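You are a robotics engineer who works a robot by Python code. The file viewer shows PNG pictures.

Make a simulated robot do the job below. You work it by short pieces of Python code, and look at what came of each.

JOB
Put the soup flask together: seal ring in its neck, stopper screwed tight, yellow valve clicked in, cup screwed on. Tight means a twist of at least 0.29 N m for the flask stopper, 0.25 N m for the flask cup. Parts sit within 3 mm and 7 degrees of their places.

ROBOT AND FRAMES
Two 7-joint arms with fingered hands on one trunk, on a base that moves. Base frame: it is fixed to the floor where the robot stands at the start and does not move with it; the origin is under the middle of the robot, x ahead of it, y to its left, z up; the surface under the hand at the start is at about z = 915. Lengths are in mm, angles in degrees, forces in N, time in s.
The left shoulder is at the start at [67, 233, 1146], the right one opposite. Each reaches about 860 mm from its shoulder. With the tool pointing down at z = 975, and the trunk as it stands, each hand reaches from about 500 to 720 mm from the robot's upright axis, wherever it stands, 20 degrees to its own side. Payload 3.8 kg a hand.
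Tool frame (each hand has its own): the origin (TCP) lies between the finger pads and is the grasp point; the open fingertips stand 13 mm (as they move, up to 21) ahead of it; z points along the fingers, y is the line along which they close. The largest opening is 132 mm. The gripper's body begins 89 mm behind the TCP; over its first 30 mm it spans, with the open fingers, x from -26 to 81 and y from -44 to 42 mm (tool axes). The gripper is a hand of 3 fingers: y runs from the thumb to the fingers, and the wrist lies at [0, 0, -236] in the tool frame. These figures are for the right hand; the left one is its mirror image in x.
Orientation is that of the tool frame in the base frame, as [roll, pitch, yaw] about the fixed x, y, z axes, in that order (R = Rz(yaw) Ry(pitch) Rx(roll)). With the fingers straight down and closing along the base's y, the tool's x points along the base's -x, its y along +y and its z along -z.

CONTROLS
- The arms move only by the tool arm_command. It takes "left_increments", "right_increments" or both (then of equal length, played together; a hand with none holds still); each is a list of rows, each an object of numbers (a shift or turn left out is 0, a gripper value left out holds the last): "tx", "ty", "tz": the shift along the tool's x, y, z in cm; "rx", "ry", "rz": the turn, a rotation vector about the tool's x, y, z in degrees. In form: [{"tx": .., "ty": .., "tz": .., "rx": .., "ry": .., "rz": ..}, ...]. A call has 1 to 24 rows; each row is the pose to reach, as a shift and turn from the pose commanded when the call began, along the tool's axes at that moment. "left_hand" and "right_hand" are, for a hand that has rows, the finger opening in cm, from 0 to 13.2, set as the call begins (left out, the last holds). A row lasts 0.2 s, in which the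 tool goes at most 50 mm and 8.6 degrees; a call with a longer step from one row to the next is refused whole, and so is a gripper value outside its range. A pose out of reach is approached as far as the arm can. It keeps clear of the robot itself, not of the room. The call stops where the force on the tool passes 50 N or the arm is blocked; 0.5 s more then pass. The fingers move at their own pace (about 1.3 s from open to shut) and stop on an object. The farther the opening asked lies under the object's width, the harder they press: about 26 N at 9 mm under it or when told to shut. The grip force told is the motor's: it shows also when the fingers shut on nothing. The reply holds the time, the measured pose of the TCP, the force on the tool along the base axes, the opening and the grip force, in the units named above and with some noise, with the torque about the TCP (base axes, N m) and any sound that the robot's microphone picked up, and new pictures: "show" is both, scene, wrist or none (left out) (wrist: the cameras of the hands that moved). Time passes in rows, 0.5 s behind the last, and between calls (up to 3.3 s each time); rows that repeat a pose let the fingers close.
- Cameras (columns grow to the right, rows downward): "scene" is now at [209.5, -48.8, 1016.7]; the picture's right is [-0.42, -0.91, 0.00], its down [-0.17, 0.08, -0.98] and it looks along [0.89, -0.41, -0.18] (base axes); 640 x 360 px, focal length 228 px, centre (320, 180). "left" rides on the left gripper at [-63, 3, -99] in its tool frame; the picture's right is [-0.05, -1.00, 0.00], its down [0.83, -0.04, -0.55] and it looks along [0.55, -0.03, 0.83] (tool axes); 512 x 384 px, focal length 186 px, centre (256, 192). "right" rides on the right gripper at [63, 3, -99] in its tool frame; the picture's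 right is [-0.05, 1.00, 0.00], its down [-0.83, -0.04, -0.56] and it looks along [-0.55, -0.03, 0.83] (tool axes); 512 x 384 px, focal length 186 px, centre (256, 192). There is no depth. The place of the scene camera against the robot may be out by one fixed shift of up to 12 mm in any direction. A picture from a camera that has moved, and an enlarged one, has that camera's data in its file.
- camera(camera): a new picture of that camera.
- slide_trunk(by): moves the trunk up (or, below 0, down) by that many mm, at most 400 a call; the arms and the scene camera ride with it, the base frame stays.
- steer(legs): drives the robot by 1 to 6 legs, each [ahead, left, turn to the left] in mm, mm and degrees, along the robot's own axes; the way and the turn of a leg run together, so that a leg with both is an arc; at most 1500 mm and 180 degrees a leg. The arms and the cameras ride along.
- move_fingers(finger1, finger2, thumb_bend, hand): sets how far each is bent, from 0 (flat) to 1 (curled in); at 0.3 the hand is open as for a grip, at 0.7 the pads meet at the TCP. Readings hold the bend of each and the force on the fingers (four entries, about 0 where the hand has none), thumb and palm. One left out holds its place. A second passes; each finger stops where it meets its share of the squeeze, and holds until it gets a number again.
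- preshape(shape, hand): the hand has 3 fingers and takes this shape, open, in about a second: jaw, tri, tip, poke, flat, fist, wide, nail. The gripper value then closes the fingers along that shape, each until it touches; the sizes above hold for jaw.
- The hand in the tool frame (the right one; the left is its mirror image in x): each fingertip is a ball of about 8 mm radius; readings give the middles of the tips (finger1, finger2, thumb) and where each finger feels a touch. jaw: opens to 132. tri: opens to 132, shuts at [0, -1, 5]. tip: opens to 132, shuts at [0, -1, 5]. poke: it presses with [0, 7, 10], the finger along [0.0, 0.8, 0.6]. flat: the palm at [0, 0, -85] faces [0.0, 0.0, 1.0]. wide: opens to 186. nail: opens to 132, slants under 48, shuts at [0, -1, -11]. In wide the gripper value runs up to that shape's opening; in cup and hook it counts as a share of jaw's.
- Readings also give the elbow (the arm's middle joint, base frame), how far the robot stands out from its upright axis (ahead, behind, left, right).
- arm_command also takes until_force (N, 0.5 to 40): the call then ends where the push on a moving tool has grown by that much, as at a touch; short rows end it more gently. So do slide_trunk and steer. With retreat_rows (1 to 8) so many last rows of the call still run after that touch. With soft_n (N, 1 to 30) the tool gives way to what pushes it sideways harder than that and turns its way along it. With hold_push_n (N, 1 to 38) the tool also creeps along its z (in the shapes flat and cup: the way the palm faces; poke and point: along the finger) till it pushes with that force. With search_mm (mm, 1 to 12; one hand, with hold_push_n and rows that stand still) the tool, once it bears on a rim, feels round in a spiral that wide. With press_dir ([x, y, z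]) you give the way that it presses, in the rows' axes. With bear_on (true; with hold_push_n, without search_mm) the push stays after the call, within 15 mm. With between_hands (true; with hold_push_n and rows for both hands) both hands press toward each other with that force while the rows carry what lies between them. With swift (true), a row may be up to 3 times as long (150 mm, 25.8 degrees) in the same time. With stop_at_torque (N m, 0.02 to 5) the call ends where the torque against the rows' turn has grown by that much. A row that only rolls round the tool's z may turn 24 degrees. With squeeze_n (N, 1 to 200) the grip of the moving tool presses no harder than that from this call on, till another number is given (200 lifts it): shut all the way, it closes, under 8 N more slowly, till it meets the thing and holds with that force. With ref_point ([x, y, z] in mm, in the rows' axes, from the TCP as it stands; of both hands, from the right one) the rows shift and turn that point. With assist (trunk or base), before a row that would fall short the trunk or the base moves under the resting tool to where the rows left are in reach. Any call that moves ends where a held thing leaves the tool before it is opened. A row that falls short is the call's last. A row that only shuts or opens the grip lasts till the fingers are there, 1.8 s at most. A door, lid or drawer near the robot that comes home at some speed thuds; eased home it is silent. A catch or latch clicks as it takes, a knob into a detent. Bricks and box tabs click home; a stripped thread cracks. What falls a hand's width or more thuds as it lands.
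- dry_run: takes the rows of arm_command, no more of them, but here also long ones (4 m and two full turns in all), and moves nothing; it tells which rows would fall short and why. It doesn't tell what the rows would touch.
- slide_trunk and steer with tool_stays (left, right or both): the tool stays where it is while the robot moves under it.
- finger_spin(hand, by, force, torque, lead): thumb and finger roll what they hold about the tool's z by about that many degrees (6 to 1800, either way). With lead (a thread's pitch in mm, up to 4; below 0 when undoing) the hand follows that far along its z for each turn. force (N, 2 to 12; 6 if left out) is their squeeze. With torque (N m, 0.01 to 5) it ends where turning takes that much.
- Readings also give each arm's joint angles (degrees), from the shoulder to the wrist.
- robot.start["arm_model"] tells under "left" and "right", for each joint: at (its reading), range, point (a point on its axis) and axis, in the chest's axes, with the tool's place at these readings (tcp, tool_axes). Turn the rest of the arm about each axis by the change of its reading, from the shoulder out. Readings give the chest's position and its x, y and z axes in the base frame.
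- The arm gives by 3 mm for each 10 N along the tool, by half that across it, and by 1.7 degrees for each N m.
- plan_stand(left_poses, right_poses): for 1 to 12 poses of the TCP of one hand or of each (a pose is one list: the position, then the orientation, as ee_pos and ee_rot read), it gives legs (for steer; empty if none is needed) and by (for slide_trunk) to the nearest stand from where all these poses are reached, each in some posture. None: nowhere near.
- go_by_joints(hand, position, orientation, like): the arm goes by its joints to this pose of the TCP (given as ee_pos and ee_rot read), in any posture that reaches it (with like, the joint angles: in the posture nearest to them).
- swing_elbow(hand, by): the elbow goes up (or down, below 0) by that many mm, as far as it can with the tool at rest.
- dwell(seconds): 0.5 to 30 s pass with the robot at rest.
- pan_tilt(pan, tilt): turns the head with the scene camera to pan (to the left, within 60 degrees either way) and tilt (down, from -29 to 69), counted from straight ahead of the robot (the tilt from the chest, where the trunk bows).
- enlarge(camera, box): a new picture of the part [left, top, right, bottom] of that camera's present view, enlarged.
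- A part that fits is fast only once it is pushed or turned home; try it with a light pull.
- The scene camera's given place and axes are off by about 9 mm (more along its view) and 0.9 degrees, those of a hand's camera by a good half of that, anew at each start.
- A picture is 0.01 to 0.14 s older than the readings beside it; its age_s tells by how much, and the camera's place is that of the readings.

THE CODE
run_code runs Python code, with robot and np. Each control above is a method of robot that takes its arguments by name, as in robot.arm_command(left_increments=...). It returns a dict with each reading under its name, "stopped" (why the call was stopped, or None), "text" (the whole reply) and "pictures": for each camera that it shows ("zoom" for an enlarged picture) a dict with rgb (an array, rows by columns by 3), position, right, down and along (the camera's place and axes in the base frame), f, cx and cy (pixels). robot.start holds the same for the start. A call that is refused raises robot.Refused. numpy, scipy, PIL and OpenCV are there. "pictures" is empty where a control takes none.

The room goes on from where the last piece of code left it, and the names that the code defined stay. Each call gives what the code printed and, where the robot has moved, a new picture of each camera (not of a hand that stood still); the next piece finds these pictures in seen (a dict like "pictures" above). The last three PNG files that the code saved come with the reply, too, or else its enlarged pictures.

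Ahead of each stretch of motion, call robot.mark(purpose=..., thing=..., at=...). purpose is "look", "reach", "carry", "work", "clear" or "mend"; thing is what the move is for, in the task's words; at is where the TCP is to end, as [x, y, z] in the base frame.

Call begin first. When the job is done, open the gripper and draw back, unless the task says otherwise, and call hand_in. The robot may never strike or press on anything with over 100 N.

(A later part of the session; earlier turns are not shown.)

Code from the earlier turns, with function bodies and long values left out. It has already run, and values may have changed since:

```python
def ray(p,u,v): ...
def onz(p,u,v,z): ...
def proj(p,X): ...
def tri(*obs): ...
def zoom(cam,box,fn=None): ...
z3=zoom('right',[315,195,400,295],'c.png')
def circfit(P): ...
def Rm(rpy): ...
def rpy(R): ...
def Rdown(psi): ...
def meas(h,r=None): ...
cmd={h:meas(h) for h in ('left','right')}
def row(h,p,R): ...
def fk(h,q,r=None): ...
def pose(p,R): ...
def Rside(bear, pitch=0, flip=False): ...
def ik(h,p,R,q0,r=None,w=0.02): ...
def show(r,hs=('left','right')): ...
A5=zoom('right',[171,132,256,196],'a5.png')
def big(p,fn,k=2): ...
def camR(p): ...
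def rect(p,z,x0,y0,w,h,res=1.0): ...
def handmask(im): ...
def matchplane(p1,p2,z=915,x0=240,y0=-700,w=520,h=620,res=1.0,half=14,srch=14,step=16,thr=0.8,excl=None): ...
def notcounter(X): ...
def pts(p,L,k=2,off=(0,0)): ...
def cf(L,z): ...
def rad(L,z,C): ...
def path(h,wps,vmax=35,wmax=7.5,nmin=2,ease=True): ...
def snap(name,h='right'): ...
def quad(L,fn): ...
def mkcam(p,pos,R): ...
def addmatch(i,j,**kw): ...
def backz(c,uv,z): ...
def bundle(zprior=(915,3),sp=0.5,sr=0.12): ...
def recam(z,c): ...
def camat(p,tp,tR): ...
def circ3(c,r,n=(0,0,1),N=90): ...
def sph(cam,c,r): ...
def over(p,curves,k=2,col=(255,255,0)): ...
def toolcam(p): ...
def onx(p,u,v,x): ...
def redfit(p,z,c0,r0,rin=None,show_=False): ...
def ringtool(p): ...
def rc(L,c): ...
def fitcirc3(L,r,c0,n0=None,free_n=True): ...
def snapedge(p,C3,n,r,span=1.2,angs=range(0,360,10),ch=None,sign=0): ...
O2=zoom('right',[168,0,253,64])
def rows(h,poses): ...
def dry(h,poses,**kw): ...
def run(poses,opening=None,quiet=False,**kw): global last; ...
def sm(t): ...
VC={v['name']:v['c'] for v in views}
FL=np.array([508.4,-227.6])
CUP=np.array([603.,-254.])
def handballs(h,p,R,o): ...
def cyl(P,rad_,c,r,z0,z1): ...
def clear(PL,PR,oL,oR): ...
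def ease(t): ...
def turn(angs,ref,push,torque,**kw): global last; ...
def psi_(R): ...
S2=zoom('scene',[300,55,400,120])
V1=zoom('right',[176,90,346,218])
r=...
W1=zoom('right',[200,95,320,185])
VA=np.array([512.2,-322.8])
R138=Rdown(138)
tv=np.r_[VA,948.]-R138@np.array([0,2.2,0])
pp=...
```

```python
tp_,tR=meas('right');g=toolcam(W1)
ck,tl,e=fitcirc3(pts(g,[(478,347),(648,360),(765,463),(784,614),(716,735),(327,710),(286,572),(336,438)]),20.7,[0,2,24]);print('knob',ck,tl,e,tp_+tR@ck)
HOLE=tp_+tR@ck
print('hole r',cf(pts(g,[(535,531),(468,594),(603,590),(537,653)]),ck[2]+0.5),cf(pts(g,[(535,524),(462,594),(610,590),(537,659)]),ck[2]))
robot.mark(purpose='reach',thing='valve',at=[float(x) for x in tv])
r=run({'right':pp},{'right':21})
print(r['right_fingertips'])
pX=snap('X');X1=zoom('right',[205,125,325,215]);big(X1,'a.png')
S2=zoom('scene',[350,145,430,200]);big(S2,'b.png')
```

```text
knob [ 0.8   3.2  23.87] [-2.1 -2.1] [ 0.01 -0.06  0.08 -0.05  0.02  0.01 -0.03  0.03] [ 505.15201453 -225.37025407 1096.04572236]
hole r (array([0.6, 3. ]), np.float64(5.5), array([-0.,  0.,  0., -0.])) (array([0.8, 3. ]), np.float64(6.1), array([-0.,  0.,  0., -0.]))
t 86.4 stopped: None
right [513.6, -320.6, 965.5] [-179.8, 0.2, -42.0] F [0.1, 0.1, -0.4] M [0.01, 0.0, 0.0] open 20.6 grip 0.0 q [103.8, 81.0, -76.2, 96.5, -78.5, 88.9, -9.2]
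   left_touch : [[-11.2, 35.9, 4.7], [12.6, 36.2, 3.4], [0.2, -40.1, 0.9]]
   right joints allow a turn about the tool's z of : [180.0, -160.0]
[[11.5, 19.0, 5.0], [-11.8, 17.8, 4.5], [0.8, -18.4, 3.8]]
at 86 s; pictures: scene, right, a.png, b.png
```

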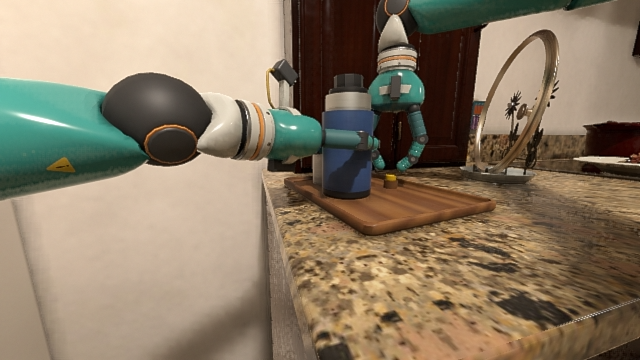

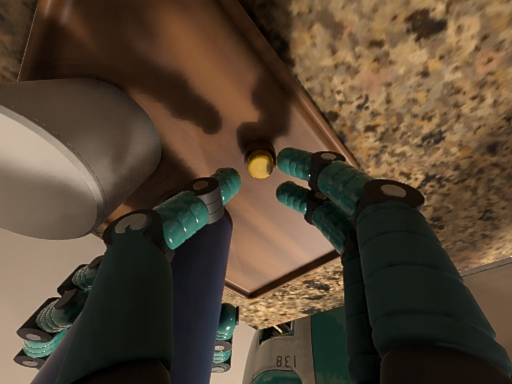

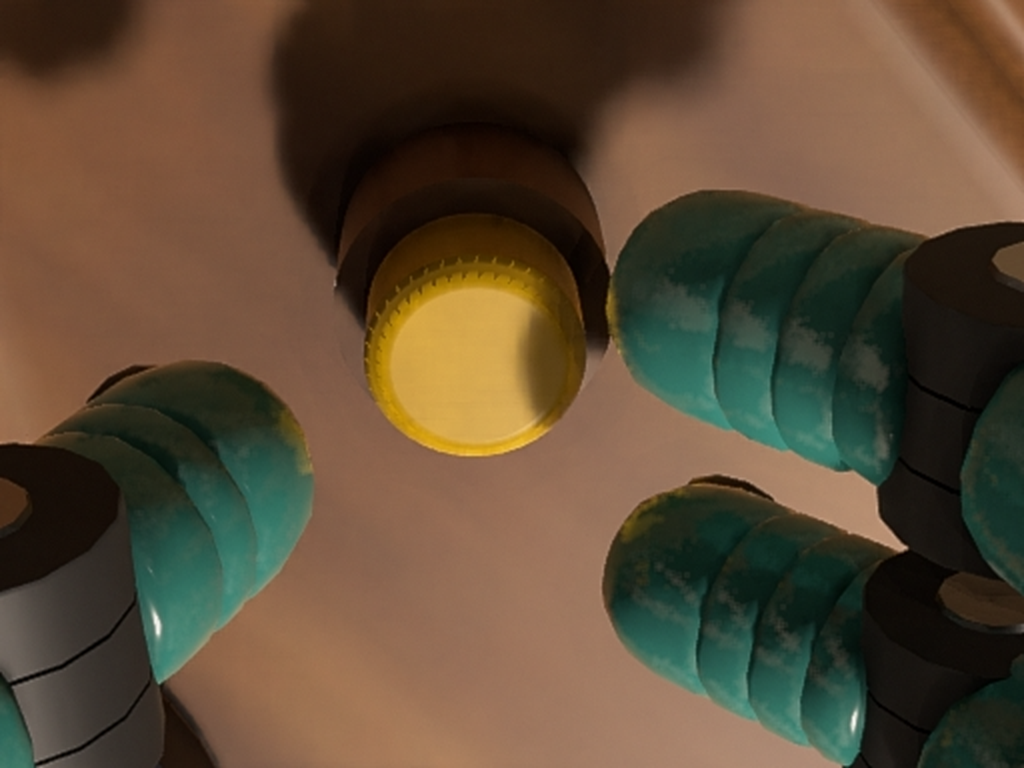

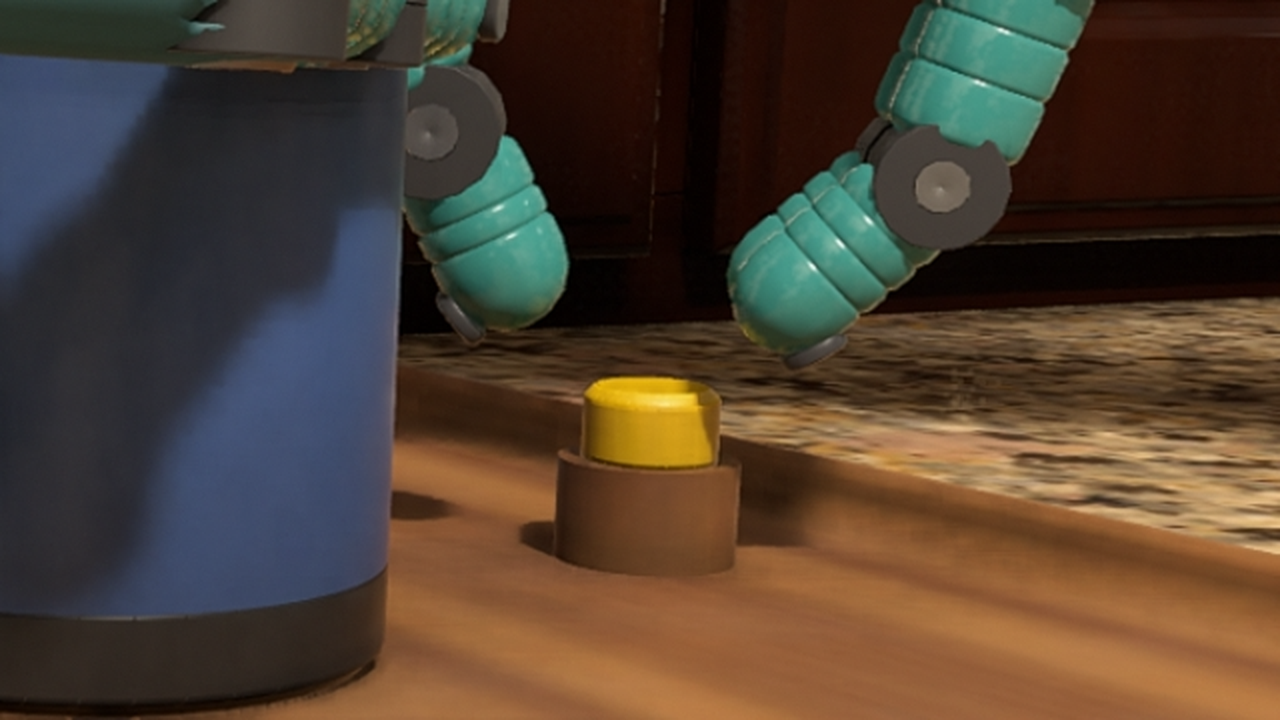

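```python
tp_,tR=meas('right');g=toolcam(X1)
Lo=pts(g,[(478,262),(365,362),(586,352),(477,457),(400,290),(555,285),(398,428),(555,422)])
Lt=pts(g,[(477,287),(389,366),(567,362),(478,446)])
for z in (21,22,23,24,25): print(z,cf(Lo,z+1.6)[:2],cf(Lt,z)[:2],tp_+tR@np.r_[cf(Lt,z)[0],z])
cX=camat(pX,tp_,tR);o=np.mean([[477.5,366.5]],0)/2
print(tri((recam(X1,cX),*o),(recam(O2,VC['O']),250,187),(recam(A5,VC['A']),254,592-384),(recam(z3,VC['start']),236,319)))
# scene view: heights along the same vertical
c=S2
for nm,uv,xy in (('valve top',(653,386),VA),('holder top front',(648,476),VA+11.65*np.array([-.74,.67])),('thumb centre',(505,268),(tp_+tR@np.array([0,-18.6,4]))[:2]),('finger2 centre',(790,292),(tp_+tR@np.array([-12,18.2,4.7]))[:2])):
    o_,d=ray(c,uv[0]/2,uv[1]/2);t=np.linalg.norm(xy-o_[:2])/np.linalg.norm(d[:2]);print(nm,(o_+d*t).round(1))
```

```text
21 (array([-0.7,  1.5]), np.float64(9.0)) (array([-0.6,  1.7]), np.float64(7.2)) [ 512.01116014 -321.35832404  944.4964162 ]
22 (array([-1.2,  1.5]), np.float64(9.0)) (array([-1.1,  1.7]), np.float64(7.3)) [ 511.63933165 -321.01883103  943.49817371]
23 (array([-1.7,  1.5]), np.float64(9.1)) (array([-1.6,  1.7]), np.float64(7.3)) [ 511.26750316 -320.67933802  942.49993122]
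24 (array([-2.2,  1.5]), np.float64(9.2)) (array([-2.1,  1.7]), np.float64(7.4)) [ 510.89567467 -320.33984501  941.50168873]
25 (array([-2.7,  1.5]), np.float64(9.3)) (array([-2.6,  1.7]), np.float64(7.4)) [ 510.52384618 -320.00035199  940.50344624]
(array([ 512.13595835, -322.46035073,  943.95066635]), [1.110040898012261, 1.1386702737632377, 0.17695240460411304, 0.7768781765296724])
valve top [ 512.9 -322.1  954.5]
holder top front [ 504.2 -314.3  944.5]
thumb centre [ 525.7 -307.2  969.5]
finger2 centre [ 493.1 -325.5  969.1]
at 86 s; pictures: none, as the robot has not moved
```

```python
p=cmd['right'][0]+R138@np.array([-0.4,-1.1,0])
r=run({'right':[(p+[0,0,-dz],R138) for dz in (6,12,16,17.2)]})
X2=zoom('right',[205,135,325,225]);big(X2,'a.png')
S2=zoom('scene',[362,160,422,194]);big(S2,'b.png')
```

```text
t 87.5 stopped: None
right [514.9, -320.6, 947.5] [-179.9, 0.2, -42.0] F [-0.3, -0.5, 0.3] M [-0.02, 0.01, 0.02] open 20.6 grip 0.1 q [101.9, 80.6, -76.7, 96.8, -79.6, 86.9, -8.9]
   left_touch : [[-11.2, 35.4, 4.3], [11.9, 36.6, 3.9], [0.1, -38.9, 1.2]]
   right joints allow a turn about the tool's z of : [180.0, -160.0]
at 88 s; pictures: scene, right, a.png, b.png
```

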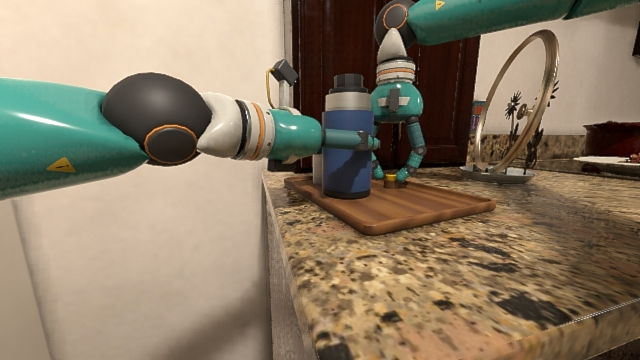

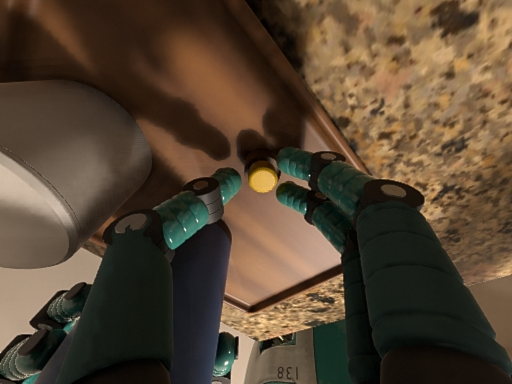

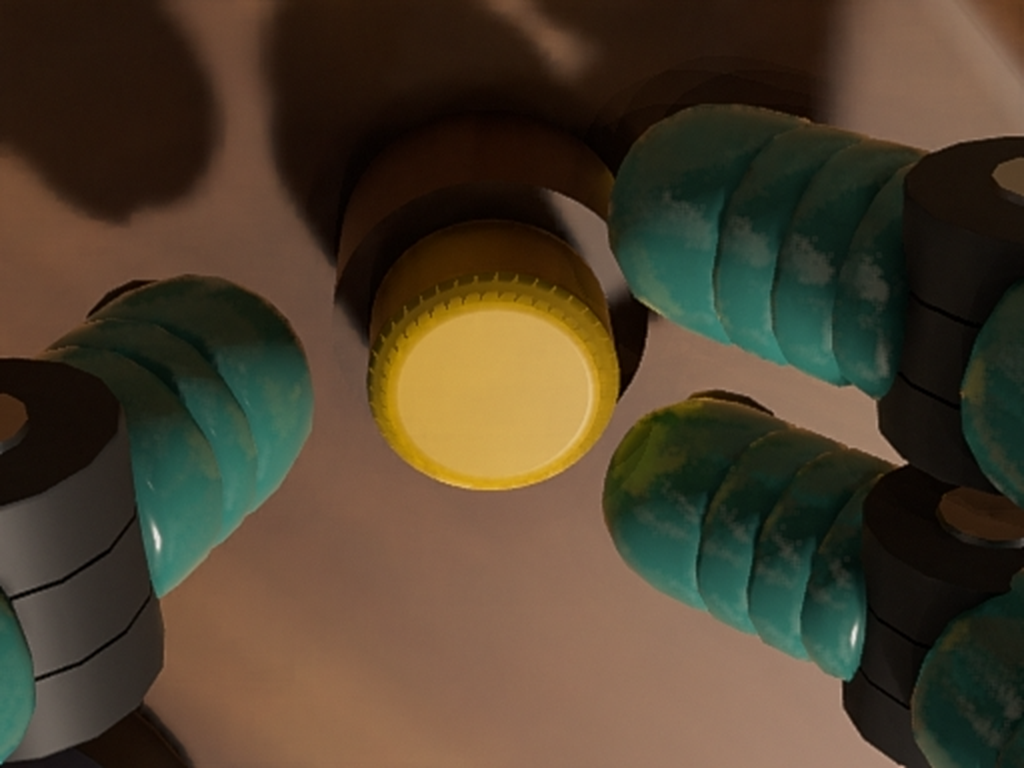

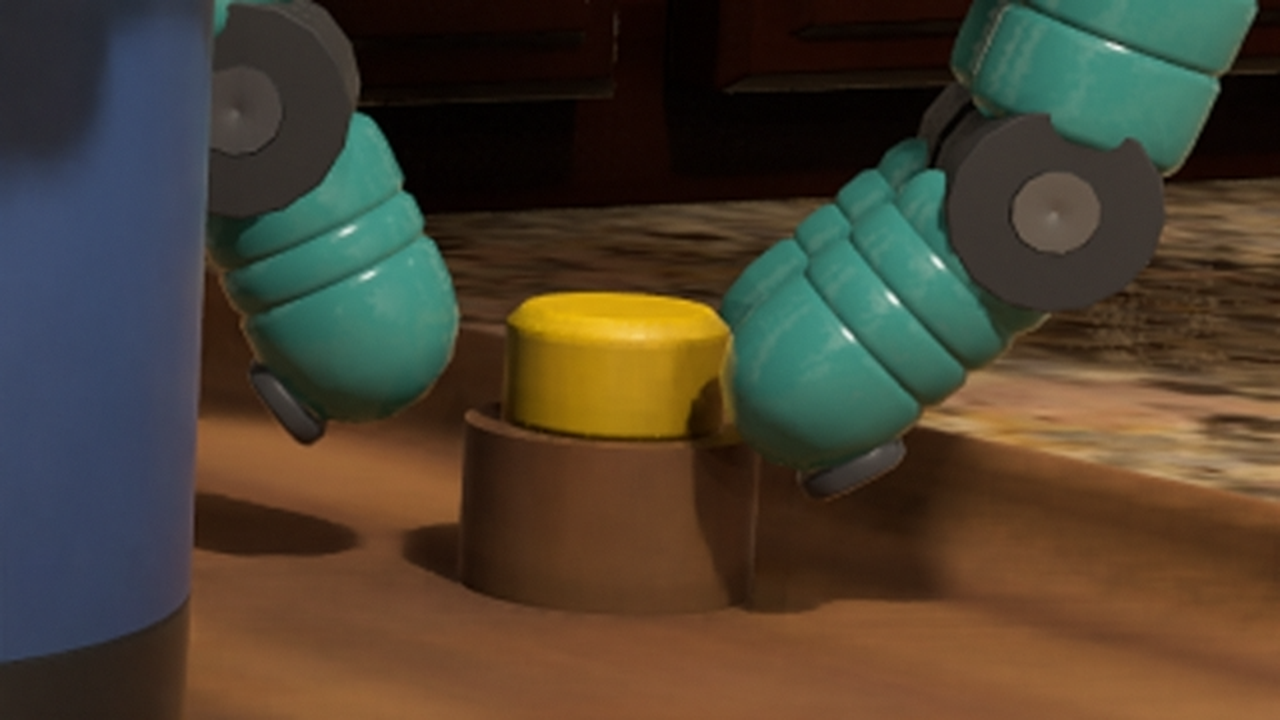

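```python
p=cmd['right'][0]+[0,0,1.0]
r=run({'right':[(p,R138)]*5},{'right':0},squeeze_n=7)
print(r['right_fingertips'],r['right_finger forces'])
X3=zoom('right',[205,135,325,225]);big(X3,'a.png')
S2=zoom('scene',[362,160,422,194]);big(S2,'b.png')
```

```text
t 89.0 stopped: None
right [514.8, -320.9, 948.8] [-179.9, 0.2, -42.0] F [-0.8, -1.7, 0.7] M [-0.02, 0.01, 0.03] open 7.7 grip 6.9 q [102.0, 80.6, -76.6, 96.9, -79.6, 87.1, -8.9]
   left_mean force : [0.66, 0.3, 0.05]
   left_touch : [[-11.3, 34.3, 3.7], [12.5, 37.0, 4.0], [0.4, -38.8, 0.6]]
   right_mean force : [-0.36, -0.87, 0.11]
   right_touch : [[6.5, 9.4, 10.0], [-7.2, 8.8, 5.8], [0.9, -5.6, 4.1]]
   right joints allow a turn about the tool's z of : [180.0, -160.0]
[[12.0, 13.0, 6.2], [-11.4, 12.4, 5.7], [0.2, -13.6, 3.4]] [3.8, 3.7, 0.0, 0.0, 5.9, 0.0]
at 89 s; pictures: scene, right, a.png, b.png
```

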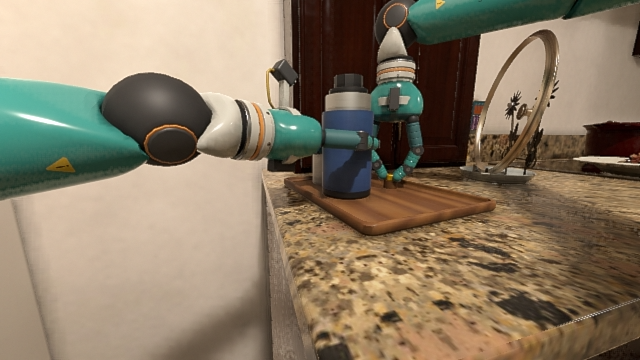

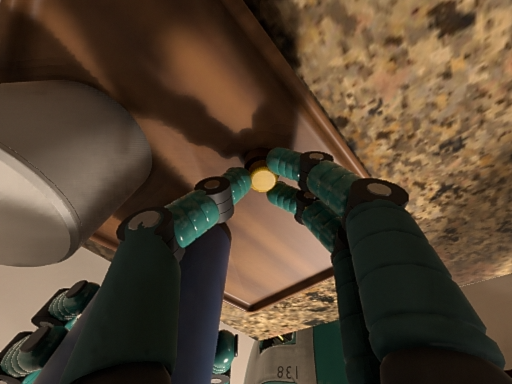

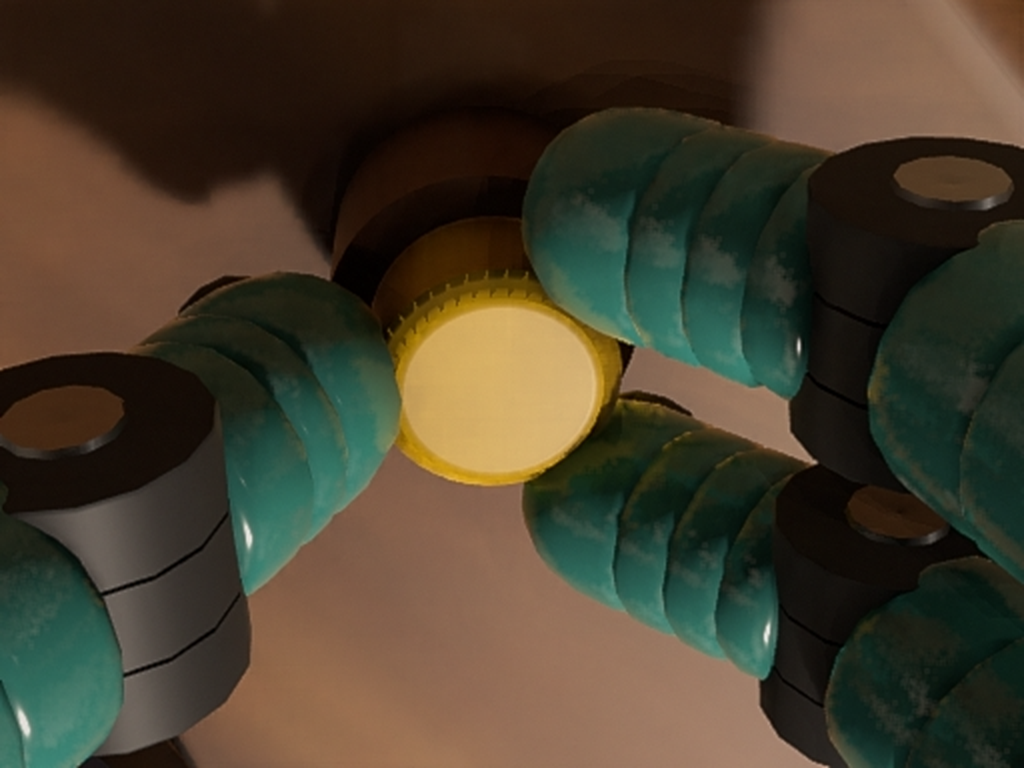

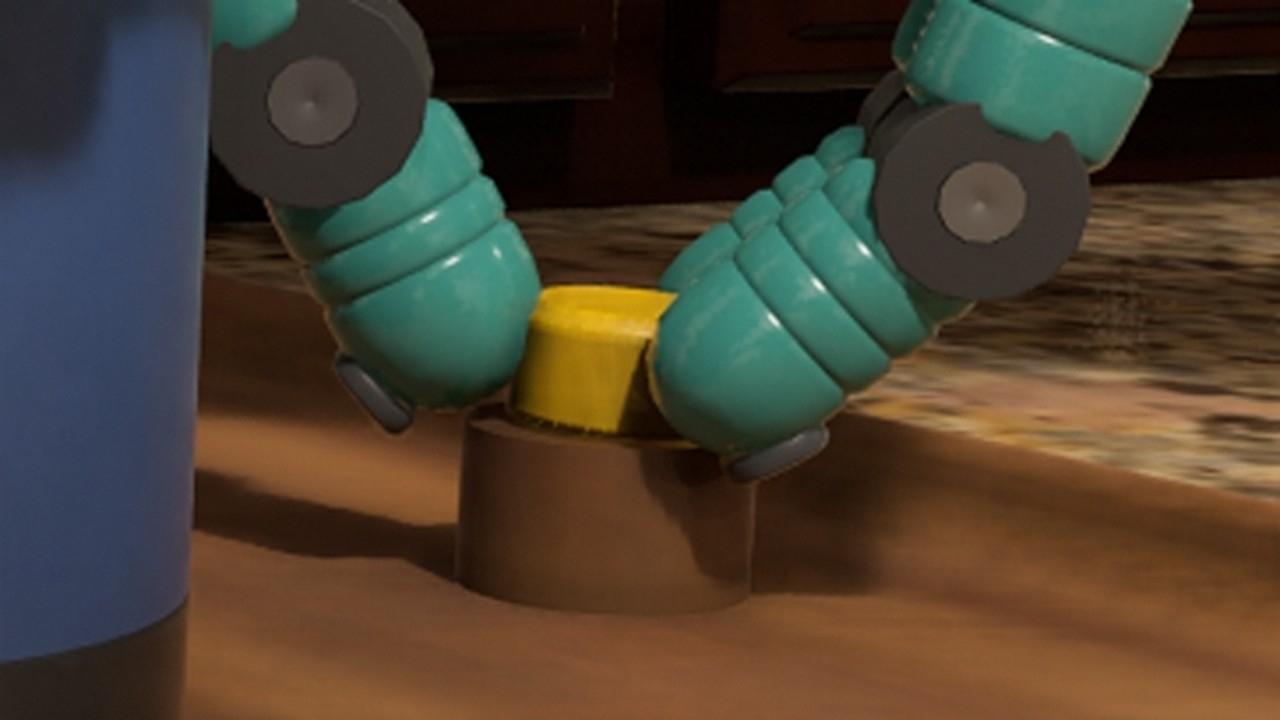

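```python
robot.mark(purpose='carry',thing='valve',at=[506.,-225.,1113.])
p=cmd['right'][0].copy()
r=run({'right':[(p+[0,0,dz],R138) for dz in (2,6,12,18,22)]})
print(r['right_fingertips'],r['right_finger forces'])
X4=zoom('right',[205,135,325,225]);big(X4,'a.png')
S2=zoom('scene',[362,148,422,182]);big(S2,'b.png')
```

```text
t 90.3 stopped: None
right [512.6, -320.9, 969.3] [-179.8, 0.2, -42.0] F [-0.6, -0.5, 0.1] M [0.0, 0.03, 0.03] open 7.7 grip 7.1 q [103.9, 80.9, -75.4, 96.1, -78.4, 89.8, -9.2]
   left_touch : [[-11.4, 35.4, 3.6], [12.7, 36.2, 3.6], [-0.3, -40.1, 1.2]]
   right_touch : [[6.8, 7.6, 4.3], [-7.3, 8.3, 4.7], [1.2, -6.5, 3.1]]
   right joints allow a turn about the tool's z of : [180.0, -160.0]
[[12.5, 11.9, 6.0], [-11.5, 12.6, 5.6], [0.2, -13.6, 3.4]] [3.4, 3.5, 0.1, 0.0, 6.9, 0.0]
at 90 s; pictures: scene, right, a.png, b.png
```

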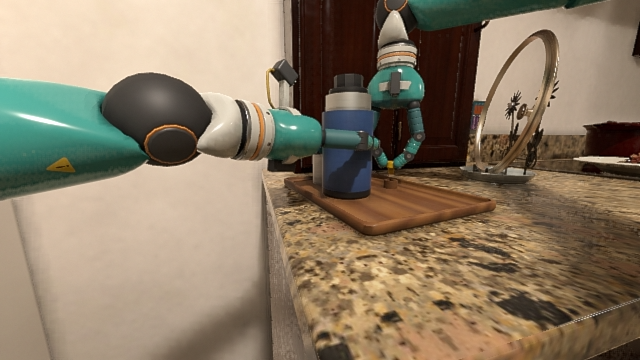

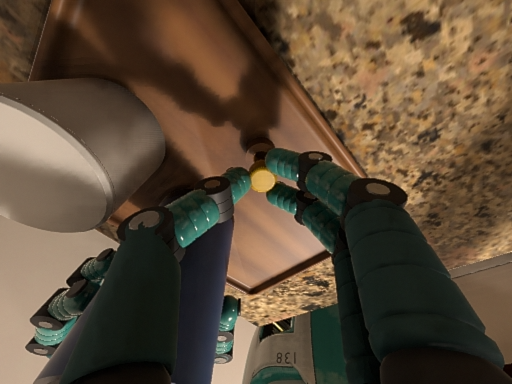

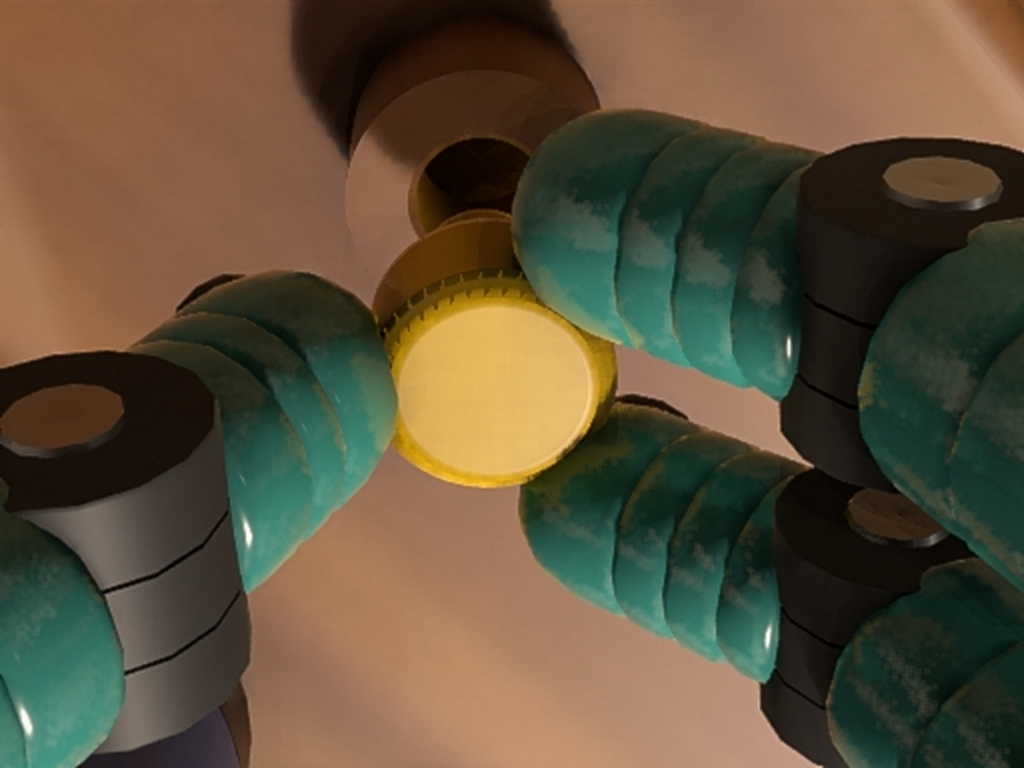

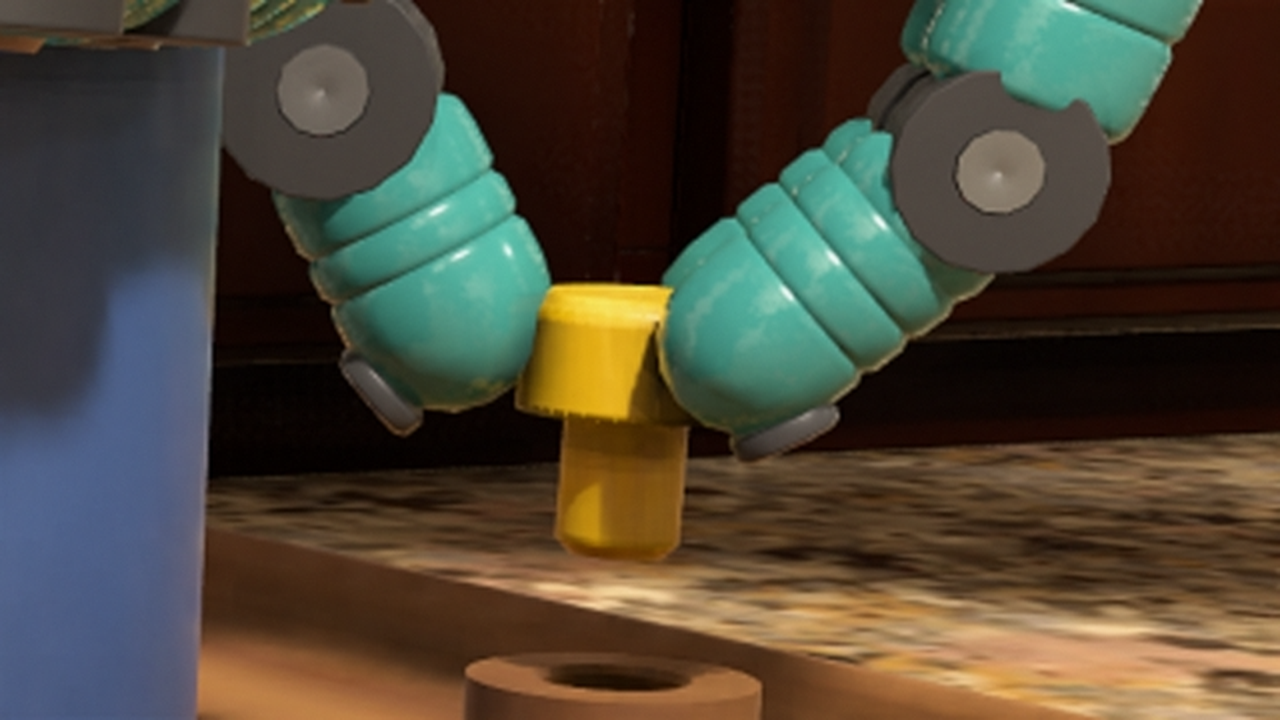

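```python
R149=Rdown(149);HV=np.array([505.8,-226.6,1131.])-R149@np.array([0,2.3,0])
p=cmd['right'][0].copy()
pp=path('right',[(p+[0,2,95],R138),(np.array([511,-290,1132]),Rdown(143)),(HV,R149)],vmax=26)
print(min(cyl(*handballs('right',*x,8),FL,38.7,920,1046) for x in pp),min(cyl(*handballs('right',*x,8),FL,33.5,920,1096) for x in pp))
r=run({'right':pp})
pY=snap('Y');Y1=zoom('right',[205,110,325,200]);big(Y1,'a.png')
S2=zoom('scene',[312,42,384,82]);big(S2,'b.png')
```

```text
17.903749249663306 18.38631026590693
t 92.8 stopped: None
right [508.2, -226.1, 1131.8] [-180.0, 0.0, -31.0] F [-0.4, 0.0, -0.3] M [-0.01, -0.01, -0.01] open 7.7 grip 6.8 q [124.6, 69.0, -74.6, 86.4, -68.7, 106.4, -10.4]
   left_touch : [[-10.7, 34.8, 4.5], [12.1, 36.5, 4.1], [-0.3, -41.2, 1.9]]
   right_touch : [[7.5, 7.3, 5.5], [-7.1, 7.6, 5.4], [0.7, -6.0, 4.3]]
   right joints allow a turn about the tool's z of : [190.0, -160.0]
at 93 s; pictures: scene, right, a.png, b.png
```

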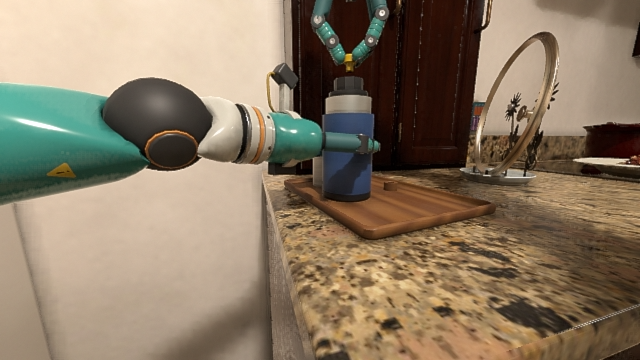

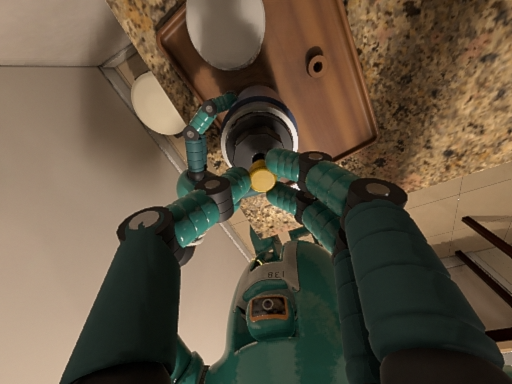

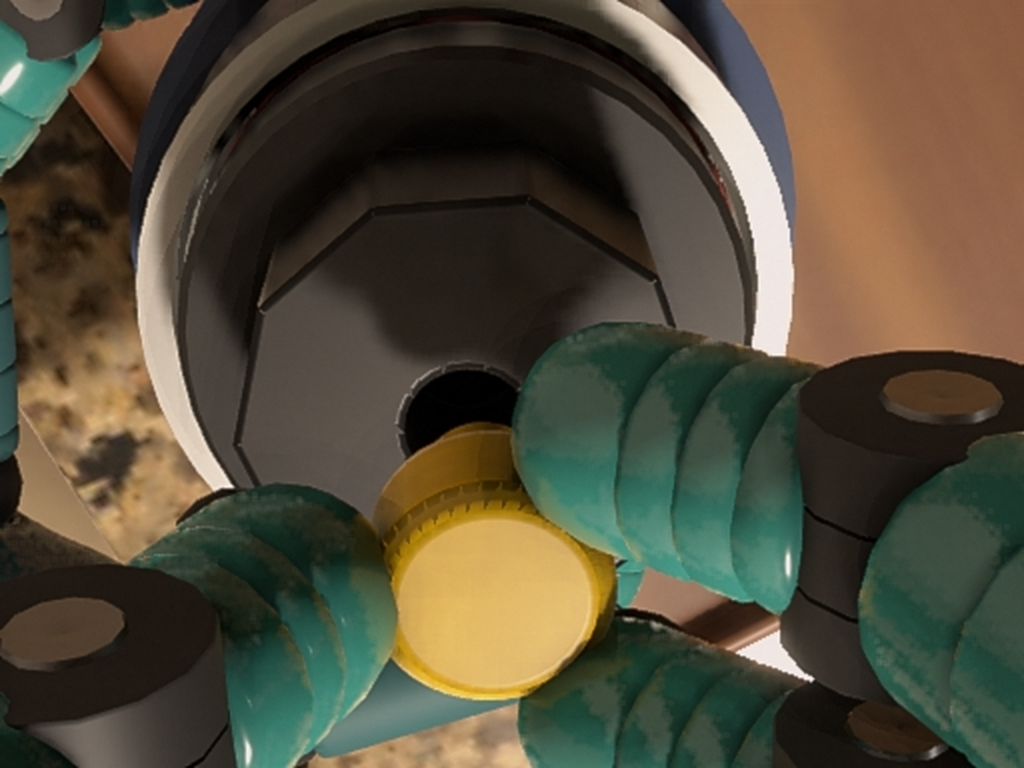

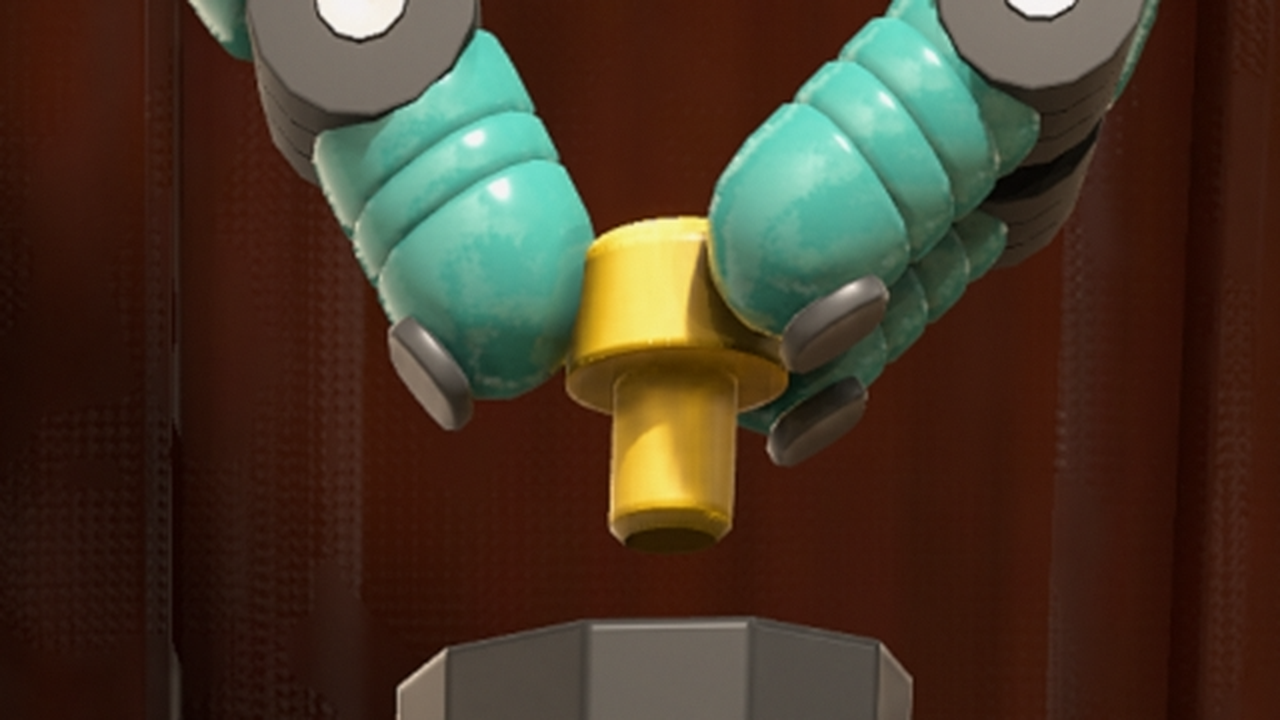

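```python
tp_,tR=meas('right');g=toolcam(Y1)
ck,_,e=fitcirc3(pts(g,[(371,208),(529,196),(659,277),(259,307),(234,445)]),20.7,[0,2,35],[0,0,1],False);print('knob',ck,e,tp_+tR@ck)
print('hole',cf(pts(g,[(467,362),(396,425),(420,379),(516,382),(405,458)]),ck[2]))
Lt=pts(g,[(495,517),(397,603),(593,600),(495,689),(425,543),(565,541)])
cv_,tl,e=fitcirc3(Lt,7.25,[0,2,3]);print('head top',cv_,tl,e)
cv0,_,e=fitcirc3(Lt,7.25,[0,2,3],[0,0,1],False);print(cv0,e)
for dz in(20.0,21.0):
    print('stem end',[onz(g,u/2,v/2,cv0[2]+dz).round(1) for u,v in [(480,423),(440,441),(510,428)]])
print('head bottom',[onz(g,u/2,v/2,cv0[2]+9.7).round(1) for u,v in [(485,432),(374,520),(400,468)]])
over(g,[circ3(ck,20.7),circ3(ck,6.1),circ3(cv0,7.25),circ3(cv0+[0,0,9.7],8.9),circ3(cv0+[0,0,20.5],5)]).save('a.png')
```

```text
knob [-0.07  0.97 33.78] [ 0.04 -0.04  0.02 -0.02 -0.  ] [ 507.64041136 -226.89539962 1098.02      ]
hole (array([-0.2,  0.8]), np.float64(6.1), array([ 0.,  0., -0., -0., -0.]))
head top [-2.05  2.58  6.06] [-1.6  0.1] [-0.03 -0.01 -0.01  0.    0.02  0.02]
[-1.57  2.57  5.22] [ 0.03 -0.07 -0.07  0.06  0.03  0.02]
stem end [array([ 4. ,  2.1, 25.2]), array([ 2.6, -1.3, 25.2]), array([ 3.5,  4.5, 25.2])]
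stem end [array([ 3.6,  2.1, 26.2]), array([ 2.1, -1.3, 26.2]), array([ 3. ,  4.5, 26.2])]
head bottom [array([ 7.9,  2.4, 14.9]), array([ 0.9, -6.5, 14.9]), array([ 5.2, -4.2, 14.9])]
at 93 s; pictures: a.png
```

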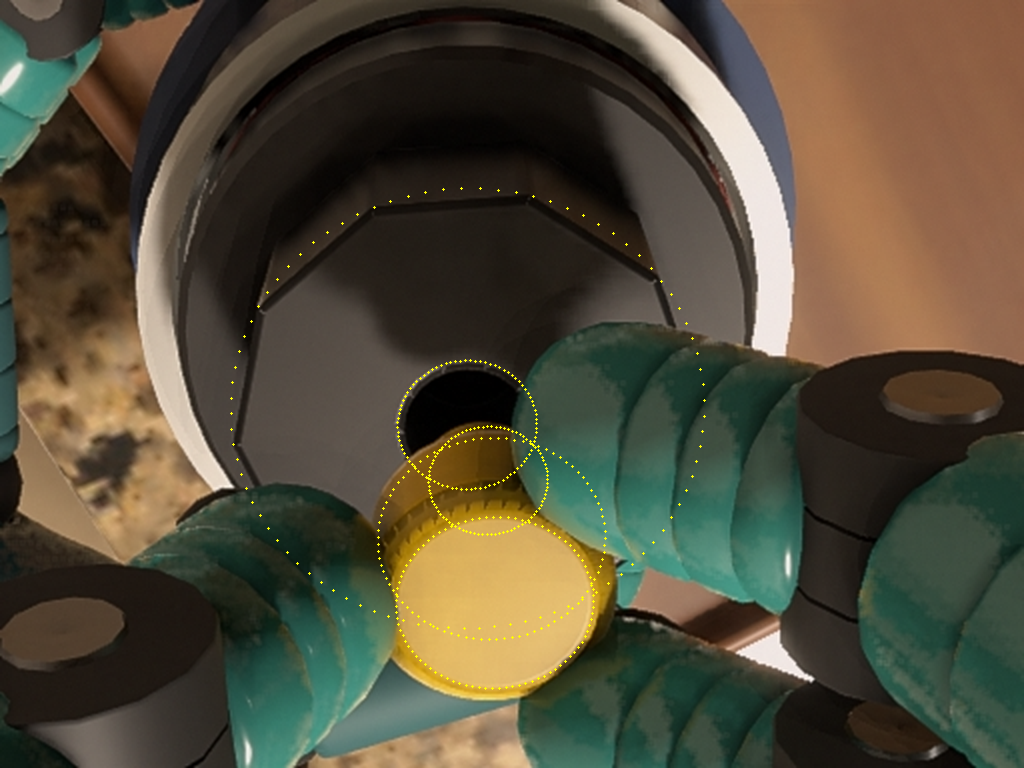

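```python
p=cmd['right'][0]+R149@np.array([-0.7,-1.2,0]);z0=meas('right')[0][2]
pp=[(p+[0,0,-dz],R149) for dz in (2.5,6,9,11,13,15,16.5,18,19.5,21,22.5,24,25.5)]
r=run({'right':pp},until_force=4)
print('down',z0-meas('right')[0][2]);print([l for l in r['text'].split('\n') if not l.startswith(('left_','right_'))])
Z1=zoom('right',[205,125,325,215]);big(Z1,'a.png')
S2=zoom('scene',[312,52,384,92]);big(S2,'b.png')
```

```text
t 95.5 stopped: stopped in row 11 (right hand): the force on the tool changed by as much as was asked; the commanded pose now lies on the row's line, as far along as the tool got
right [507.5, -224.0, 1113.8] [-179.9, 0.0, -31.0] F [0.1, -0.1, 0.4] M [0.0, -0.01, -0.03] open 8.2 grip 7.1 q [122.7, 69.5, -74.6, 88.7, -69.4, 104.3, -9.5]
   left_touch : [[-10.0, 35.0, 3.8], [11.7, 35.8, 4.3], [-0.4, -39.9, 1.7]]
   right_touch : [[7.1, 7.1, 5.4], [-6.7, 7.9, 4.8], [1.5, -6.0, 3.8]]
   right joints allow a turn about the tool's z of : [190.0, -160.0]
   stopped in row 11 (right hand) : the force on the tool changed by as much as was asked; the commanded pose now lies on the row's line, as far along as the tool got
down 18.0
['time: 95.5', "right joints allow a turn about the tool's z of: [190.0, -160.0]", 'trunk travel left (down, up): [-428.0, 53.0]', 'robot x, y, heading: [-0.9, 1.6, 0.1]', 'stands out: [585.0, 280.0, 343.0, 493.0]', 'chest position: [20.8, 0.2, 1130.6]', 'chest axes: [[0.9426, 0.0, -0.3339], [0.0, 1.0, 0.0], [0.3339, 0.0, 0.9426]]', 'head pan, tilt: [-24.5, 10.5]', "stopped in row 11 (right hand): the force on the tool changed by as much as was asked; the commanded pose now lies on the row's line, as far along as the tool got"]
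at 95 s; pictures: scene, right, a.png, b.png
```

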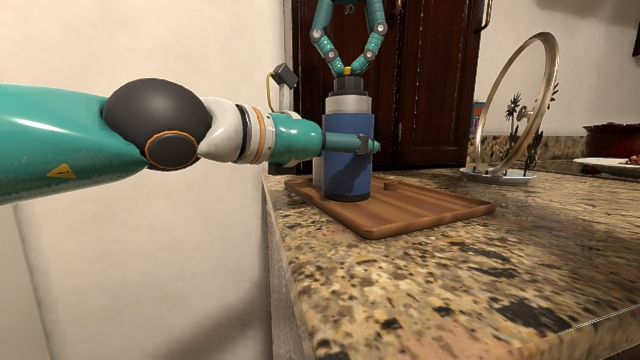

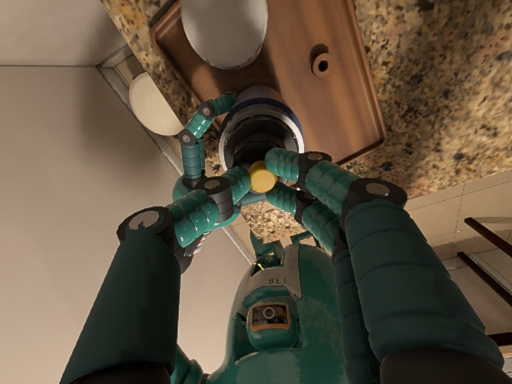

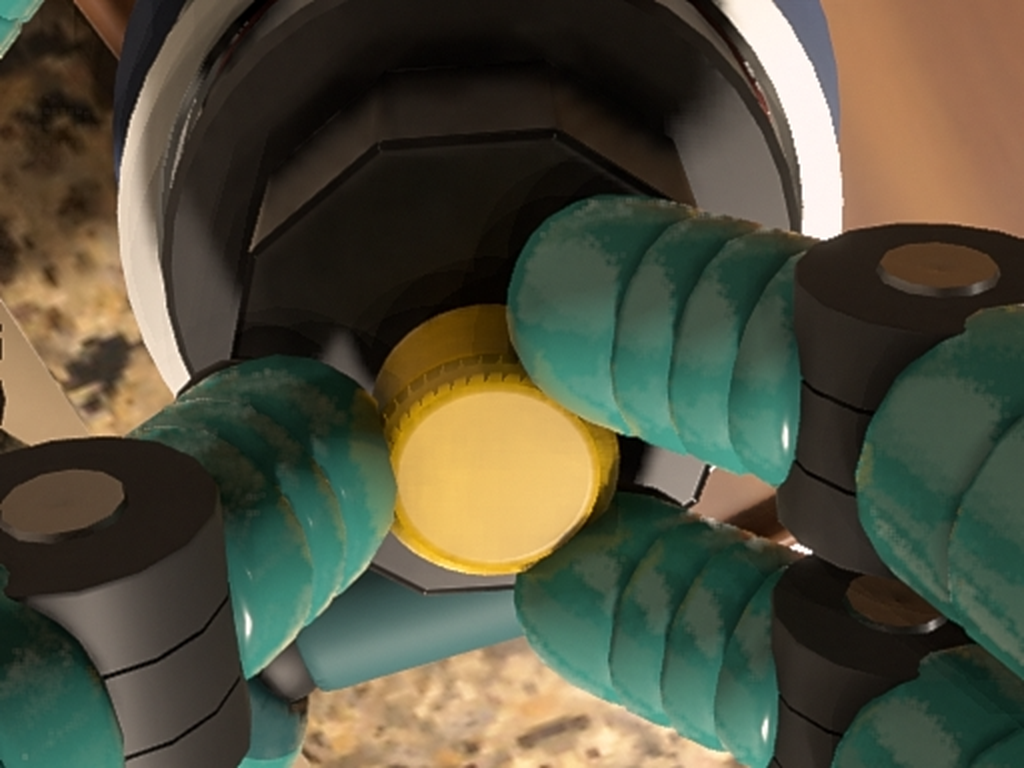

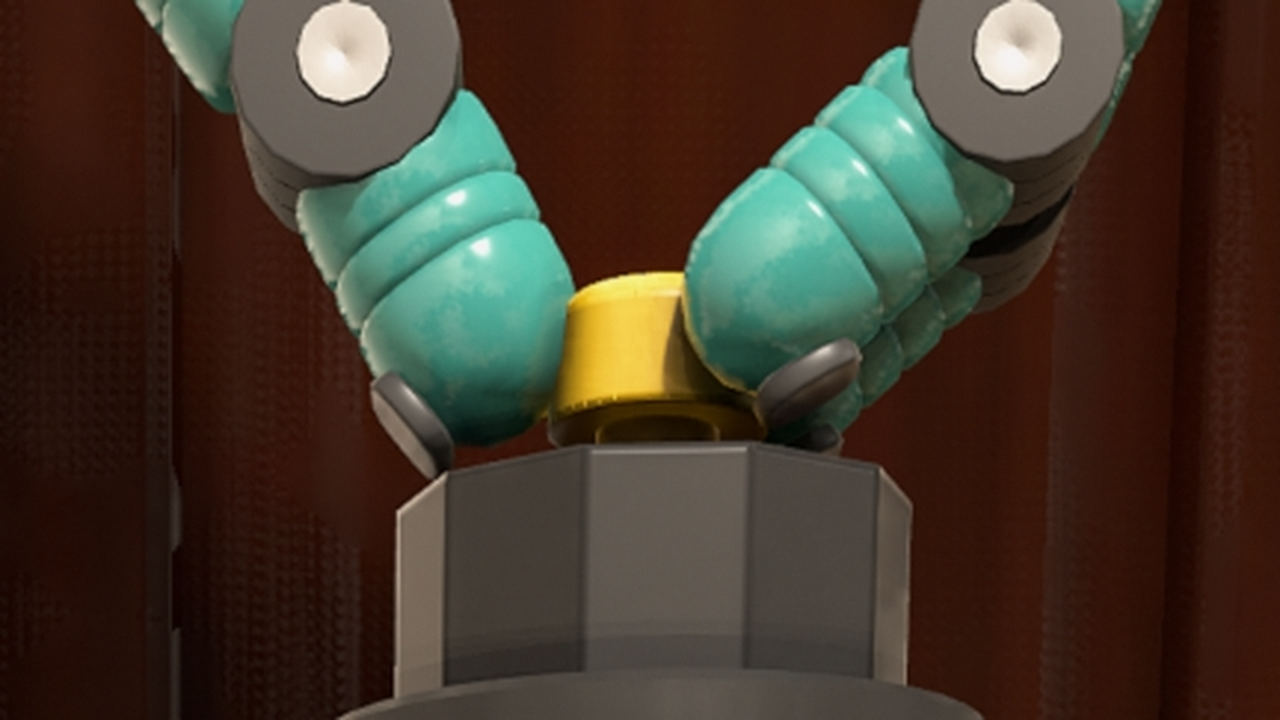

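```python
p=cmd['right'][0].copy();cmd['right']=(p,R149)
pv=p+R149@np.array([0,23.6,0])
robot.mark(purpose='work',thing='valve',at=[float(pv[0]),float(pv[1]),1119.])
pp=[(p,R149),(p+[0,0,1],R149),(p+[0,0,6],R149),(p+[0,0,13],R149),(p+0.15*(pv-p)+[0,0,17],R149),(p+0.5*(pv-p)+[0,0,18],R149),(p+0.85*(pv-p)+[0,0,17],R149),(pv+[0,0,15.5],R149)]
r=run({'right':pp},{'right':20},squeeze_n=200)
print(r['right_fingertips'])
Z2=zoom('right',[180,125,300,215]);big(Z2,'a.png')
S2=zoom('scene',[312,46,384,86]);big(S2,'b.png')
```

```text
t 98.3 stopped: None
right [494.9, -244.2, 1129.4] [-179.9, 0.0, -31.0] F [0.7, -0.6, -0.7] M [0.01, -0.03, 0.01] open 19.8 grip 0.0 q [123.3, 72.8, -73.4, 90.0, -68.4, 106.5, -10.7]
   left_touch : [[-11.6, 34.6, 3.8], [12.4, 36.2, 4.6], [0.3, -40.5, 1.0]]
   right joints allow a turn about the tool's z of : [190.0, -160.0]
[[12.4, 18.7, 5.8], [-12.1, 18.6, 5.0], [0.1, -19.1, 3.9]]
at 98 s; pictures: scene, right, a.png, b.png
```

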